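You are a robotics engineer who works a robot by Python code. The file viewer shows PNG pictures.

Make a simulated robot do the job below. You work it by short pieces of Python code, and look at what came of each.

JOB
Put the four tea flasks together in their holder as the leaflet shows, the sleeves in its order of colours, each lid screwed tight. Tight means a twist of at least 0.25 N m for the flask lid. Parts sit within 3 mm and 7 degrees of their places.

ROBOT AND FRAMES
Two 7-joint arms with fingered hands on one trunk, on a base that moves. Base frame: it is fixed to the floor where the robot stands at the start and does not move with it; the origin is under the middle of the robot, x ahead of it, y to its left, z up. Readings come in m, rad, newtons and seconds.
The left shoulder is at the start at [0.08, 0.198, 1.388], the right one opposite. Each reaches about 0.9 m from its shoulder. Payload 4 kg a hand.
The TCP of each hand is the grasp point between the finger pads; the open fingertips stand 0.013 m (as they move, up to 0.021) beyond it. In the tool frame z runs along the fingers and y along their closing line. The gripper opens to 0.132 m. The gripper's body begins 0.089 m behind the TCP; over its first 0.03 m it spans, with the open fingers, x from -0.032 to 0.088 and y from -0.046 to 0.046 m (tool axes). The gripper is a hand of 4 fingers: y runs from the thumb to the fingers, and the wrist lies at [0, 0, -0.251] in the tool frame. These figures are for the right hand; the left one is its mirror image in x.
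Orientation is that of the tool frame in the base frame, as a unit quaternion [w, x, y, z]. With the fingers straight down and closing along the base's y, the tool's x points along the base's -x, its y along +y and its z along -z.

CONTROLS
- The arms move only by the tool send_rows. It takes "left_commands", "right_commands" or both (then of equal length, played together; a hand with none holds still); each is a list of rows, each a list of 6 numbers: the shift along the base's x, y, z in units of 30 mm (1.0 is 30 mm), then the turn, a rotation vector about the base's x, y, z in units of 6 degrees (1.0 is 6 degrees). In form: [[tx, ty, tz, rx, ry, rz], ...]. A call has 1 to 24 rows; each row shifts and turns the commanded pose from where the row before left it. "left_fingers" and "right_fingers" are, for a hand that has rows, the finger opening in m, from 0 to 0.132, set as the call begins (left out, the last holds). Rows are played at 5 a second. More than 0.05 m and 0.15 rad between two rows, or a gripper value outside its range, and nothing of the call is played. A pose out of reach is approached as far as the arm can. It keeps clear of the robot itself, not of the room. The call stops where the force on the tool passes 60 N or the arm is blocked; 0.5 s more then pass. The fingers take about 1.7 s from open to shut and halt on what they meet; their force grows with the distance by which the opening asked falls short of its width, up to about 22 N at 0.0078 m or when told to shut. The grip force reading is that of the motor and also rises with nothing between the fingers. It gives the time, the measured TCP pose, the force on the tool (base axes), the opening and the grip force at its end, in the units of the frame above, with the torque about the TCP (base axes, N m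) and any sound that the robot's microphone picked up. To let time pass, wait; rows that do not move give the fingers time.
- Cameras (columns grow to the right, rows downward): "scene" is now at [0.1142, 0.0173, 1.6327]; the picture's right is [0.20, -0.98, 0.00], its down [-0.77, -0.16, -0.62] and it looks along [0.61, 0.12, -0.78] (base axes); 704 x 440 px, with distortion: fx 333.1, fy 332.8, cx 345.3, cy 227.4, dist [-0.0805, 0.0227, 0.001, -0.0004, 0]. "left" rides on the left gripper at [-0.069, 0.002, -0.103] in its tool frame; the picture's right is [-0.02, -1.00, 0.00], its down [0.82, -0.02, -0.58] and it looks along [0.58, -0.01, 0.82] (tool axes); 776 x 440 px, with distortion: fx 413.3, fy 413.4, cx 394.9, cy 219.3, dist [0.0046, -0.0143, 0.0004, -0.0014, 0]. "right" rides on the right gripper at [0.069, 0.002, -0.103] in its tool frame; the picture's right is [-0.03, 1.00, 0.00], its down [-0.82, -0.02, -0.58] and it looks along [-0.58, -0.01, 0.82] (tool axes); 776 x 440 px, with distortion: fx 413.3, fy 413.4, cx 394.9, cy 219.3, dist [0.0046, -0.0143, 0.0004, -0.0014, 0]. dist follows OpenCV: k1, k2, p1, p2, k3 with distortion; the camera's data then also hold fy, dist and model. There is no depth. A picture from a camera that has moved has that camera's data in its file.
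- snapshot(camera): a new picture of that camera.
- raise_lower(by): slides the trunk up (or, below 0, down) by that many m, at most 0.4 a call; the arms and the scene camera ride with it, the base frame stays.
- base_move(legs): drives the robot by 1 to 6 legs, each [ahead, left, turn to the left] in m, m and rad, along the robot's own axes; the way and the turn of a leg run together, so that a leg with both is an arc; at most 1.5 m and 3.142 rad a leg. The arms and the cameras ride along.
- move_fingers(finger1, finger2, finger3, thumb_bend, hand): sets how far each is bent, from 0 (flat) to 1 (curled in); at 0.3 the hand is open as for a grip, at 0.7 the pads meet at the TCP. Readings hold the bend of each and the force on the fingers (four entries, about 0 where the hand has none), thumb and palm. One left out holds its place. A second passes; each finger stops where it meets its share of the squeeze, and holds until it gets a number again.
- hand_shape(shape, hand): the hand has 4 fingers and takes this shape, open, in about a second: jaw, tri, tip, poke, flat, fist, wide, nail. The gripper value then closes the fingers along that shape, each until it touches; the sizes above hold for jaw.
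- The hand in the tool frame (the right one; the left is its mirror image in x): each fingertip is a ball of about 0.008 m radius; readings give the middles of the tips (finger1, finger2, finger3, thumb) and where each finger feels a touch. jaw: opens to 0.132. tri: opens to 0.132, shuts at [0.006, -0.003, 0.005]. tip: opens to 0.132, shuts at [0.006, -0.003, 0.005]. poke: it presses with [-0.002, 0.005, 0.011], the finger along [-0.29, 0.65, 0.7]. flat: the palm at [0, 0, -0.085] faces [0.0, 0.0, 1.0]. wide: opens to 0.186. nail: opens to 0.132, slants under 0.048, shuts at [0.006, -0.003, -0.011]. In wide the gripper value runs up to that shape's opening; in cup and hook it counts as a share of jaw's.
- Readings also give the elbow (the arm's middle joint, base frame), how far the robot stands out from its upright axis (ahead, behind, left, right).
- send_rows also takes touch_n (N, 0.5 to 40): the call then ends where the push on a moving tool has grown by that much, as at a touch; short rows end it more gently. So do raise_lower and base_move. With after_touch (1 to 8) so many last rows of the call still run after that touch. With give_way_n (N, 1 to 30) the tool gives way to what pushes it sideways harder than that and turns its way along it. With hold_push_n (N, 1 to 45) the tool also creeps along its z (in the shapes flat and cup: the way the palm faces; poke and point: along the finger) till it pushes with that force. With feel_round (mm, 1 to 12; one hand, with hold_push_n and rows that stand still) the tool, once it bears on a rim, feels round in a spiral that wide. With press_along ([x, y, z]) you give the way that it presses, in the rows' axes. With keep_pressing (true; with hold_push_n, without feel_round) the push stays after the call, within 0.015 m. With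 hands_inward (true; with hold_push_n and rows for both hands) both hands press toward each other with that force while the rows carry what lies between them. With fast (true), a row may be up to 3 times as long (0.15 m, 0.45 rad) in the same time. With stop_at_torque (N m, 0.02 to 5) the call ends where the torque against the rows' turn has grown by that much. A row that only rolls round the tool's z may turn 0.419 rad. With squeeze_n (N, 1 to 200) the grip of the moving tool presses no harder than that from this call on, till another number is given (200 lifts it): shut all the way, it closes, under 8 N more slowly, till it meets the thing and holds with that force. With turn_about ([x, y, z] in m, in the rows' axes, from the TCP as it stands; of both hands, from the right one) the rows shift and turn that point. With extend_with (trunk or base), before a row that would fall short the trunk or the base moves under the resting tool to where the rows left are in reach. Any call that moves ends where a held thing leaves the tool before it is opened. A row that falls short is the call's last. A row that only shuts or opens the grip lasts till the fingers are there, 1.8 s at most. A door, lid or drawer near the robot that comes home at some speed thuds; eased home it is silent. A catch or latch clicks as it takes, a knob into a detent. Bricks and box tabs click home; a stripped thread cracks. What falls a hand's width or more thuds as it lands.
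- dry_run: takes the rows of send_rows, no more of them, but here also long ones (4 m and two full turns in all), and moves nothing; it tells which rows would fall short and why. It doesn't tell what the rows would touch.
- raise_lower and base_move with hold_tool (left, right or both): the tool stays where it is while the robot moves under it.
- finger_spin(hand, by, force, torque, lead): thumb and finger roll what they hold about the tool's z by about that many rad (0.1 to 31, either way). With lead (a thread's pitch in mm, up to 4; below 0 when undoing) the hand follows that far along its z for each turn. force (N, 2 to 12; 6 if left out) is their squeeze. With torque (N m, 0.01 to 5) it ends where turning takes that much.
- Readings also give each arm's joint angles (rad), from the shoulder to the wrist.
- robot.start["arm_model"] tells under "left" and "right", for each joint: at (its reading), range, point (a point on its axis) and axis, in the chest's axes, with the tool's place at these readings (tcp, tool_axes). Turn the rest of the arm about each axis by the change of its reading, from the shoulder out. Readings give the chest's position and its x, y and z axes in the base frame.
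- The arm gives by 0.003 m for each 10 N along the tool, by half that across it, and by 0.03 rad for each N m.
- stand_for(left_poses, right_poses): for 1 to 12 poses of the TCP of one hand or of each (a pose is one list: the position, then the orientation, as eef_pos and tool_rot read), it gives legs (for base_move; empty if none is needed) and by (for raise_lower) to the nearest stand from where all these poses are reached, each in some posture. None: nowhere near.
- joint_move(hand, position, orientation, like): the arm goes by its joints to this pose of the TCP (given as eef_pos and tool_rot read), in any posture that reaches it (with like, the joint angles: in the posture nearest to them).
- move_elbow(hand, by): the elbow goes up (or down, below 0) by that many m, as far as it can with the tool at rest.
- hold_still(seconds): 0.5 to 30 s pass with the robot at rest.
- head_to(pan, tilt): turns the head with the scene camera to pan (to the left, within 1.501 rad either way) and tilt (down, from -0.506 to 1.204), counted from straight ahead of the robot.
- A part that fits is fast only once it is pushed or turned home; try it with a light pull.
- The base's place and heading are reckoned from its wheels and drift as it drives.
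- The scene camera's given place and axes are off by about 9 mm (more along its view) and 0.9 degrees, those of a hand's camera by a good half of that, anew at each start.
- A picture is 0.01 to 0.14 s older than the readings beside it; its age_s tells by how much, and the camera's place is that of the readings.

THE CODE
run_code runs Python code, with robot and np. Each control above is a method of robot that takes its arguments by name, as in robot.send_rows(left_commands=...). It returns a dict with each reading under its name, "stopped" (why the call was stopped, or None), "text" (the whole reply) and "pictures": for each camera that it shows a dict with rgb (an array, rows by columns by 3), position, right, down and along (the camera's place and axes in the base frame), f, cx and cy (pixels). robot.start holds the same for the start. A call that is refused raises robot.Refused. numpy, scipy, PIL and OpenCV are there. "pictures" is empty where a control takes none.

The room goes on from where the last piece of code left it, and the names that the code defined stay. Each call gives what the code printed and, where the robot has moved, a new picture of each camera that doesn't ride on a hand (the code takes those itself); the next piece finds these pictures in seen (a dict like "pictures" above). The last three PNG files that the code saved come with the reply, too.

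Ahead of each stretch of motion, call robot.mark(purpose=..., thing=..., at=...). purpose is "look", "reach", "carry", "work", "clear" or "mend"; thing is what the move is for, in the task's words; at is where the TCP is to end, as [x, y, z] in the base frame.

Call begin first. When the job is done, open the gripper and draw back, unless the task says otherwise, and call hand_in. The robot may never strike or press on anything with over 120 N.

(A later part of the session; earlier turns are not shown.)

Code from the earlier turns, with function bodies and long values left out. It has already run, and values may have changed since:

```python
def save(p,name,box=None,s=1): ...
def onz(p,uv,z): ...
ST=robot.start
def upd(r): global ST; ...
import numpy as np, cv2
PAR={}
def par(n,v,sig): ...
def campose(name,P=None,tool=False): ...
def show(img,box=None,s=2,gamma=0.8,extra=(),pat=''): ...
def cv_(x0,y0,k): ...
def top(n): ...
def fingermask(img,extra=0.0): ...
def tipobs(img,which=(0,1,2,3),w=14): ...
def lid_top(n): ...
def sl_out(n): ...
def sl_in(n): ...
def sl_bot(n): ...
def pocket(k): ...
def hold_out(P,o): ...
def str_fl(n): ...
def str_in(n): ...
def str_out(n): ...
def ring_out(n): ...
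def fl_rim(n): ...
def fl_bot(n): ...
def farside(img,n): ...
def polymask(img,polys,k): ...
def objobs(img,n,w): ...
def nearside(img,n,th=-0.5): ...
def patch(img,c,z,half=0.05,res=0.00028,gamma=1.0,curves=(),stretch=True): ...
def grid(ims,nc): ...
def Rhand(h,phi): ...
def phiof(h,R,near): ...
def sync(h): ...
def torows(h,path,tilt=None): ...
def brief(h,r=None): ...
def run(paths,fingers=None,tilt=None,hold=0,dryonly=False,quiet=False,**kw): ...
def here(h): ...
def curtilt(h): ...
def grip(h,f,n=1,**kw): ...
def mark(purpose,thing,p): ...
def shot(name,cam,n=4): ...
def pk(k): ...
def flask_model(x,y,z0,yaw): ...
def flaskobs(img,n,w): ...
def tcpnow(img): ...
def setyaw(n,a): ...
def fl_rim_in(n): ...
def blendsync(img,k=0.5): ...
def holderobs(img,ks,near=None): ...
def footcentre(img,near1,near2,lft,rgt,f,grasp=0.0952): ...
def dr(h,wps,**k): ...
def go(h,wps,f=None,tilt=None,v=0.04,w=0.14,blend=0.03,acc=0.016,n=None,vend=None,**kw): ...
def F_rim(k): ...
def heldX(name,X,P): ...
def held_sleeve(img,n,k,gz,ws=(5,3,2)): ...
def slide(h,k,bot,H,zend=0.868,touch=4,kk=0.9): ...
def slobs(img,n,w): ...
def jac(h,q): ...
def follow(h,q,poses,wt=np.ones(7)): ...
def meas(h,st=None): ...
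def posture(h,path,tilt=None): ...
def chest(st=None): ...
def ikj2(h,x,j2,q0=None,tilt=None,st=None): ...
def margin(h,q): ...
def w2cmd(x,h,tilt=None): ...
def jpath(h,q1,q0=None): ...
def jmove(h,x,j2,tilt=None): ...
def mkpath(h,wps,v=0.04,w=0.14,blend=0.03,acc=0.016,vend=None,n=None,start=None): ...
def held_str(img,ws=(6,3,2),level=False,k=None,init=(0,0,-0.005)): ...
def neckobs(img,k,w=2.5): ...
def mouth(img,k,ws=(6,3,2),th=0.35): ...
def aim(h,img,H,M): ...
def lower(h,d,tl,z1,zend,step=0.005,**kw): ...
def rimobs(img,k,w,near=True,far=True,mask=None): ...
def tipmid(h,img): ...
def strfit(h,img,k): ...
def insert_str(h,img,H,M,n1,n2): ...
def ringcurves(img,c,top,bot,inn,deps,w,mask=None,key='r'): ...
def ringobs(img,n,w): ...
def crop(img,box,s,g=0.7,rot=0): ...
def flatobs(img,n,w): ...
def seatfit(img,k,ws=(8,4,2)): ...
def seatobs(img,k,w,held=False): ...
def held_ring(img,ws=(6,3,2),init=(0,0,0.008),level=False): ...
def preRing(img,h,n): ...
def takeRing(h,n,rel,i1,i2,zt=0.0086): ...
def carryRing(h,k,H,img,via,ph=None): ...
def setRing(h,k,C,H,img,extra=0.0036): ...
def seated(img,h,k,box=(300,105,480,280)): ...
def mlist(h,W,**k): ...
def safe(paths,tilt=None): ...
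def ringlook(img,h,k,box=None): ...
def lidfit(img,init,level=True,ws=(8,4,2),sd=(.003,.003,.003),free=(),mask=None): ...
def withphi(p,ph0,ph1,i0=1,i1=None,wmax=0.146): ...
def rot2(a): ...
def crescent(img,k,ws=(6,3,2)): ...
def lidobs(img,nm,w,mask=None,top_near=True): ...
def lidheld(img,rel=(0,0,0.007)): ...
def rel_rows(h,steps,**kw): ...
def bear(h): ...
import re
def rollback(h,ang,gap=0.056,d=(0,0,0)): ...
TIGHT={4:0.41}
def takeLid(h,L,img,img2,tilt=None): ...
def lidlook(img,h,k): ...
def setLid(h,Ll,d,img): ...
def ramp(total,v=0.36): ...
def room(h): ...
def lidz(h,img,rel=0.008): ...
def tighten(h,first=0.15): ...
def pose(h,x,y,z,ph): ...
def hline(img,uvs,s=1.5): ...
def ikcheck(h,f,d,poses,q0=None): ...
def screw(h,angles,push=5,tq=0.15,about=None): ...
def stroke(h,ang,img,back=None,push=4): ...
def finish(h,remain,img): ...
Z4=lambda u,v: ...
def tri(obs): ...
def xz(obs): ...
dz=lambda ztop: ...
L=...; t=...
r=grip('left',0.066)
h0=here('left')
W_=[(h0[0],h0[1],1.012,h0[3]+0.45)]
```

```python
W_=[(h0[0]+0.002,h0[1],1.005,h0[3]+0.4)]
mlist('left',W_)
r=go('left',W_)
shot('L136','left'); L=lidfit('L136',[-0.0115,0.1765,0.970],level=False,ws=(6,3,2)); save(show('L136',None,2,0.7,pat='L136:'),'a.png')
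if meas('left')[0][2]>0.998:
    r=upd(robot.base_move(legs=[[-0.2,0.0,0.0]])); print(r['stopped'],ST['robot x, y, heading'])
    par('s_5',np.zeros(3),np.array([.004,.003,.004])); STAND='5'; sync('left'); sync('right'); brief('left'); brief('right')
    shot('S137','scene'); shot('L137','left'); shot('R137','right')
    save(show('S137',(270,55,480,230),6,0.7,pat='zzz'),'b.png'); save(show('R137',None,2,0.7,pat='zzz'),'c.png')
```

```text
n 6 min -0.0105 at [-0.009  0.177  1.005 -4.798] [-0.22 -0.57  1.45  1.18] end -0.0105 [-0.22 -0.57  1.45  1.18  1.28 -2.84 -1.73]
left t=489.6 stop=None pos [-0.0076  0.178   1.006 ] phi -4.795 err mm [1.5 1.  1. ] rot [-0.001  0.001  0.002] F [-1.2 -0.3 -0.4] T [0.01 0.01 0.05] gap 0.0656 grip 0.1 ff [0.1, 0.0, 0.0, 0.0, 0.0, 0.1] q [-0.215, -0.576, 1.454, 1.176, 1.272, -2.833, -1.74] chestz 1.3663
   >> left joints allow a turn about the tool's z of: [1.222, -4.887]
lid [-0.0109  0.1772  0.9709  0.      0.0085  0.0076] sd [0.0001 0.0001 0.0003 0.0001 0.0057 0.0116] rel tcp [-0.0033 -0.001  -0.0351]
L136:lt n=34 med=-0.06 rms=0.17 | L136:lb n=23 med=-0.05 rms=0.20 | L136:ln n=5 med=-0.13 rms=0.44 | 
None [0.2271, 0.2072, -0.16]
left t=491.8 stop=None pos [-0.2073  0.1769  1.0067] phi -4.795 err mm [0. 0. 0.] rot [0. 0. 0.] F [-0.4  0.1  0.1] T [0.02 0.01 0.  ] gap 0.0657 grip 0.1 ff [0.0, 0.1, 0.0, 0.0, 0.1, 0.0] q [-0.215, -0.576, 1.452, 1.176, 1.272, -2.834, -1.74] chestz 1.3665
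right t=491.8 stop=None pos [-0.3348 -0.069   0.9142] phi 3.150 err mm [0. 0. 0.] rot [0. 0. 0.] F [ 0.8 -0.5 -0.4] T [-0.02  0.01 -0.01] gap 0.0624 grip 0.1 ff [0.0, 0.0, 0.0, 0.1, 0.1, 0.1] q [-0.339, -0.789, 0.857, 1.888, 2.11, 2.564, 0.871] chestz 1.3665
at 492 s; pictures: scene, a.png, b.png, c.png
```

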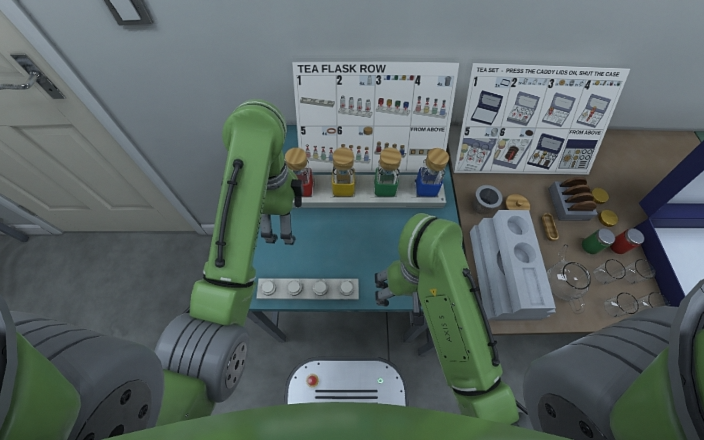

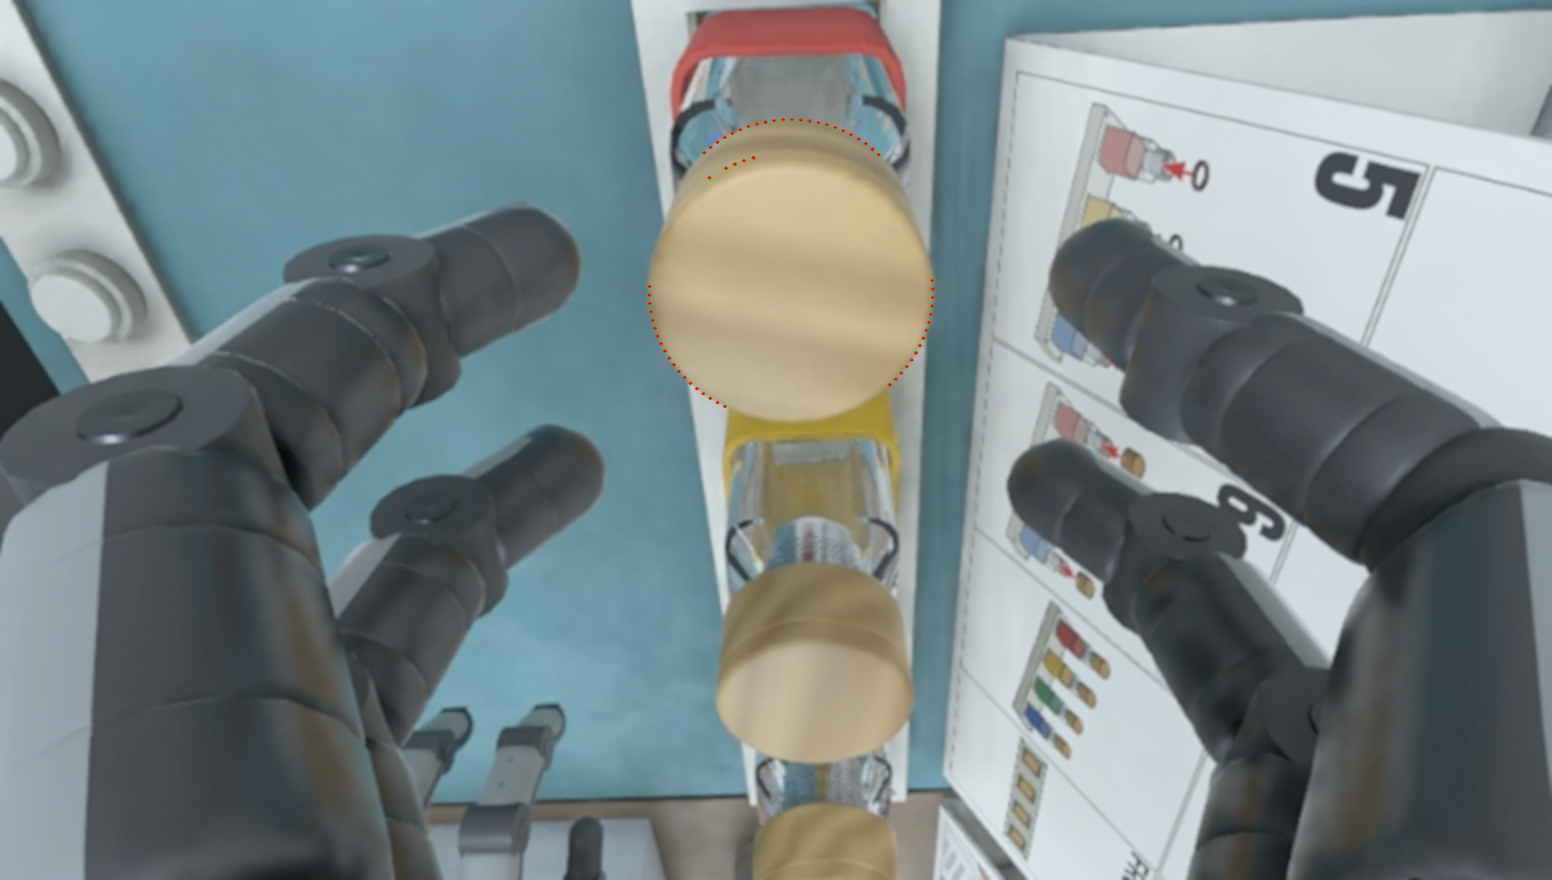

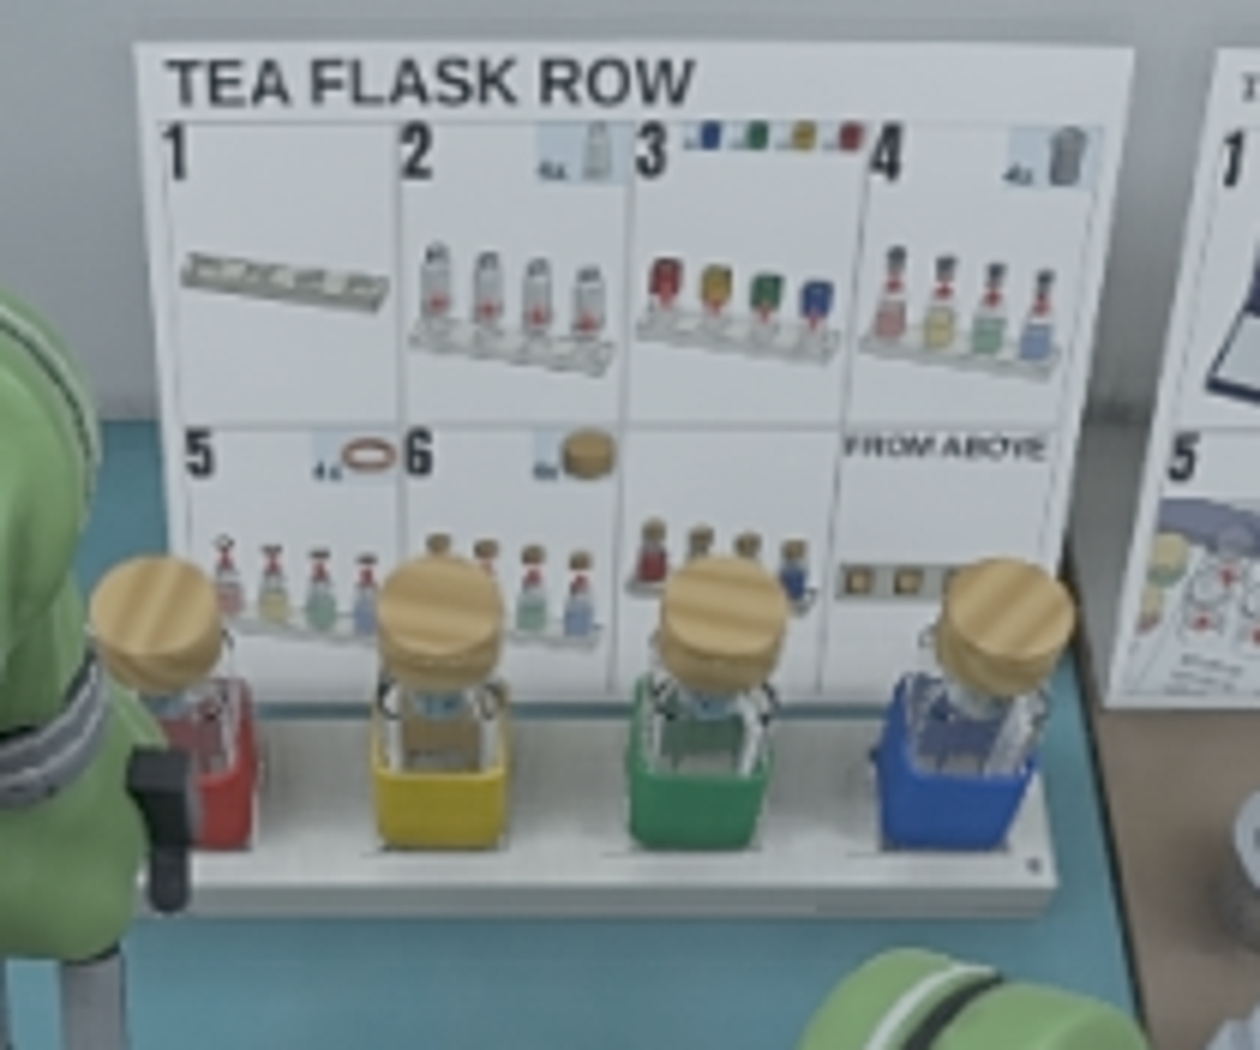

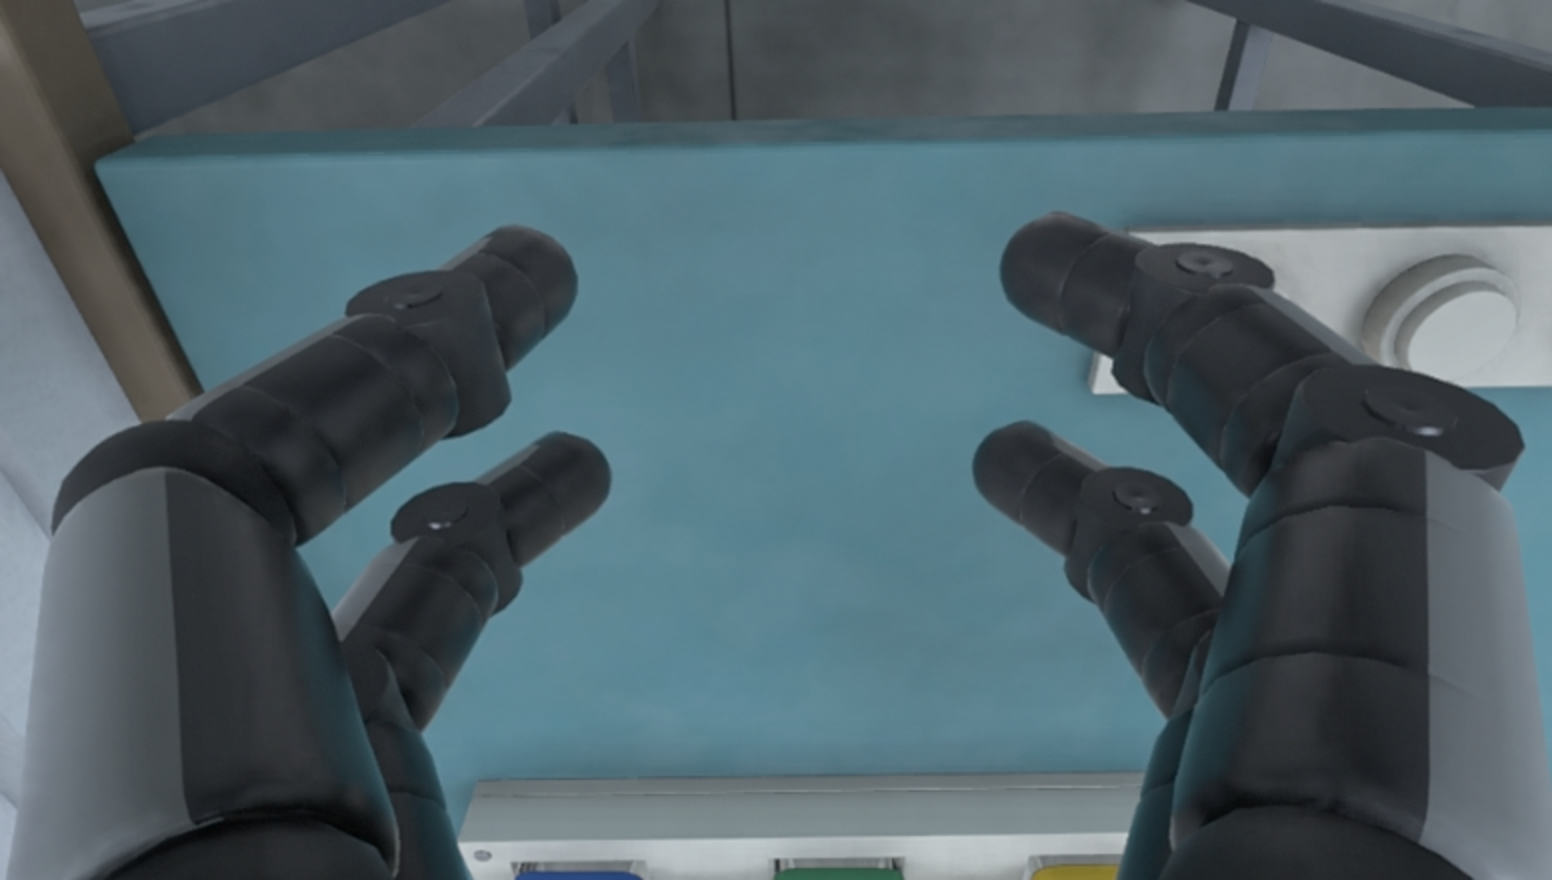

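```python
def edge_yaw(img,a,b,z,s,o):
    c=campose(img); P=[np.ravel(onz(c,(o[0]+p[0]/s-0.5,o[1]+p[1]/s-0.5),z)) for p in (a,b)]; d=P[1]-P[0]; ang=np.degrees(np.arctan2(d[1],d[0])); return round((ang+45)%90-45,1),np.round((P[0]+P[1])/2,4)
print('red',edge_yaw('L135',(215,205),(440,107),0.889,3,(270,0)))
print('yellow',edge_yaw('L120',(330,127),(560,166),0.889,3,(270,0)))
print('green',edge_yaw('R110',(225,187),(440,131),0.889,3,(270,0)))
print('blue',edge_yaw('R100',(370,184),(690,222),0.889,4,(270,0)))
c=campose('S137')
for k,uv in zip((1,2,3,4),[(157,607),(439,606),(724,607),(1009,610)]):
    print(k,np.round(np.ravel(onz(c,(270+uv[0]/6-0.5,55+uv[1]/6-0.5),0.970)),4),PAR['F%d'%k])
print('holder',PAR.get('holder'),[k for k in PAR if k[0] in 'hH' and '_' not in k],[ (k,PAR[k]) for k in PAR if re.match(r'p\d$',k)])
print(TIGHT, ST['left_finger_gap'],ST['right_finger_gap'])
save(show('R123',None,2,0.7,pat='zzz'),'a.png')
```

```text
red (np.float64(-2.9), array([-0.0089,  0.204 ,  0.889 ]))
yellow (np.float64(-1.0), array([-0.0101,  0.0879,  0.889 ]))
green (np.float64(-1.6), array([-0.0381, -0.0536,  0.889 ]))
blue (np.float64(-1.3), array([-0.0143, -0.1958,  0.889 ]))
1 [-0.0146  0.1757  0.97  ] [-0.0123  0.1757]
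2 [-0.0141  0.0623  0.97  ] [-0.0123  0.0599]
3 [-0.0139 -0.0522  0.97  ] [-0.0122 -0.0543]
4 [-0.014  -0.1676  0.97  ] [-0.012  -0.1699]
holder None ['hold', 'hdim', 'hout'] []
{4: 0.41, 3: 0.57, 2: 0.44, 1: 0.5} 0.0657 0.0624
at 492 s; pictures: a.png
```

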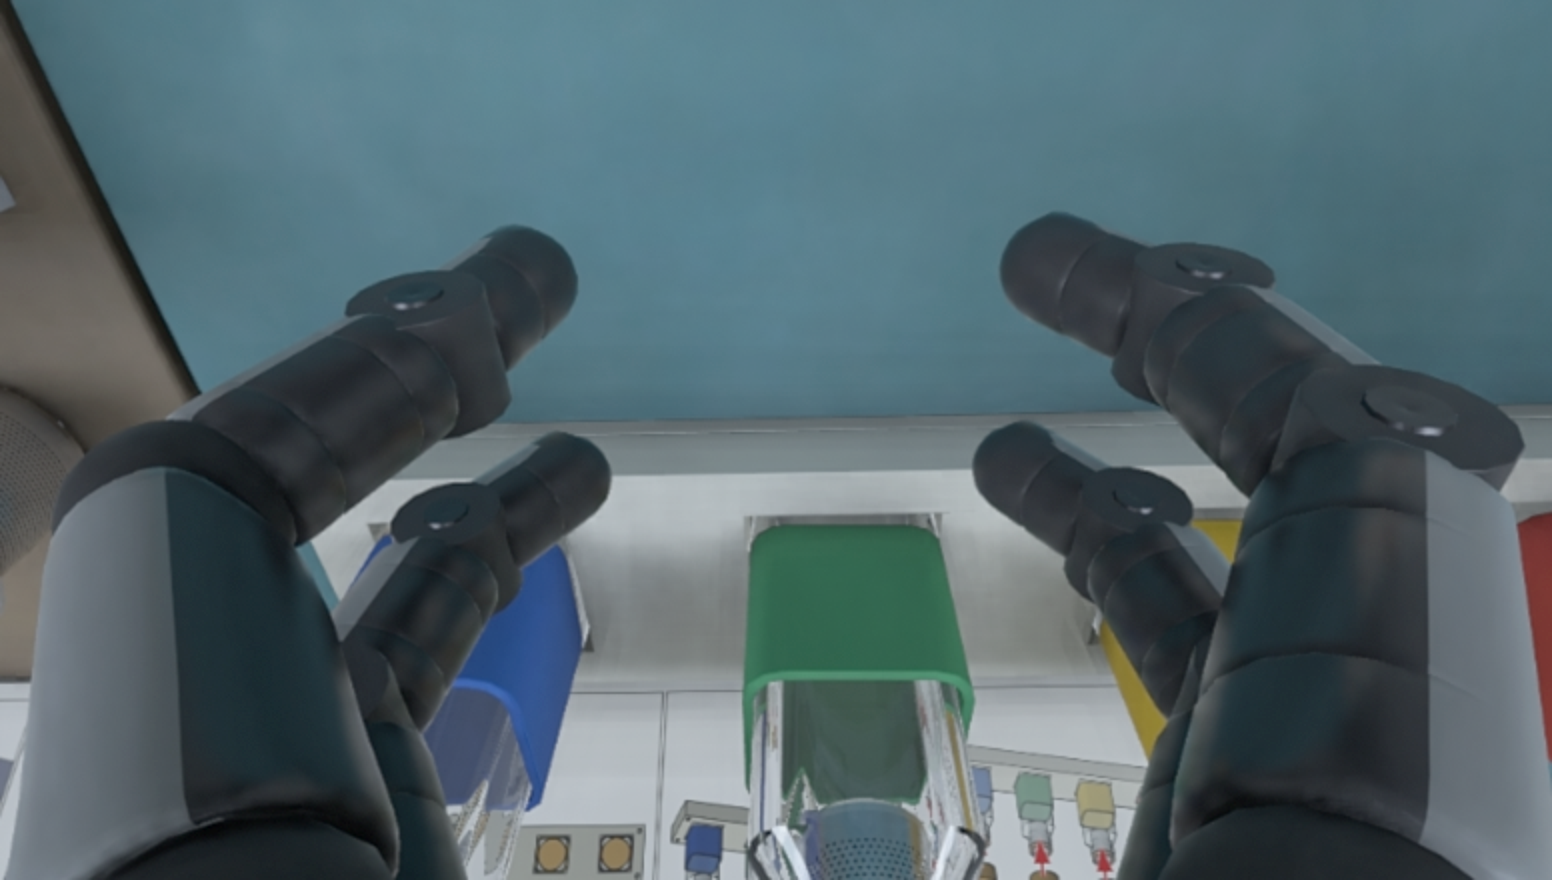

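Request:
hand_in()

```text
Handed in.
```

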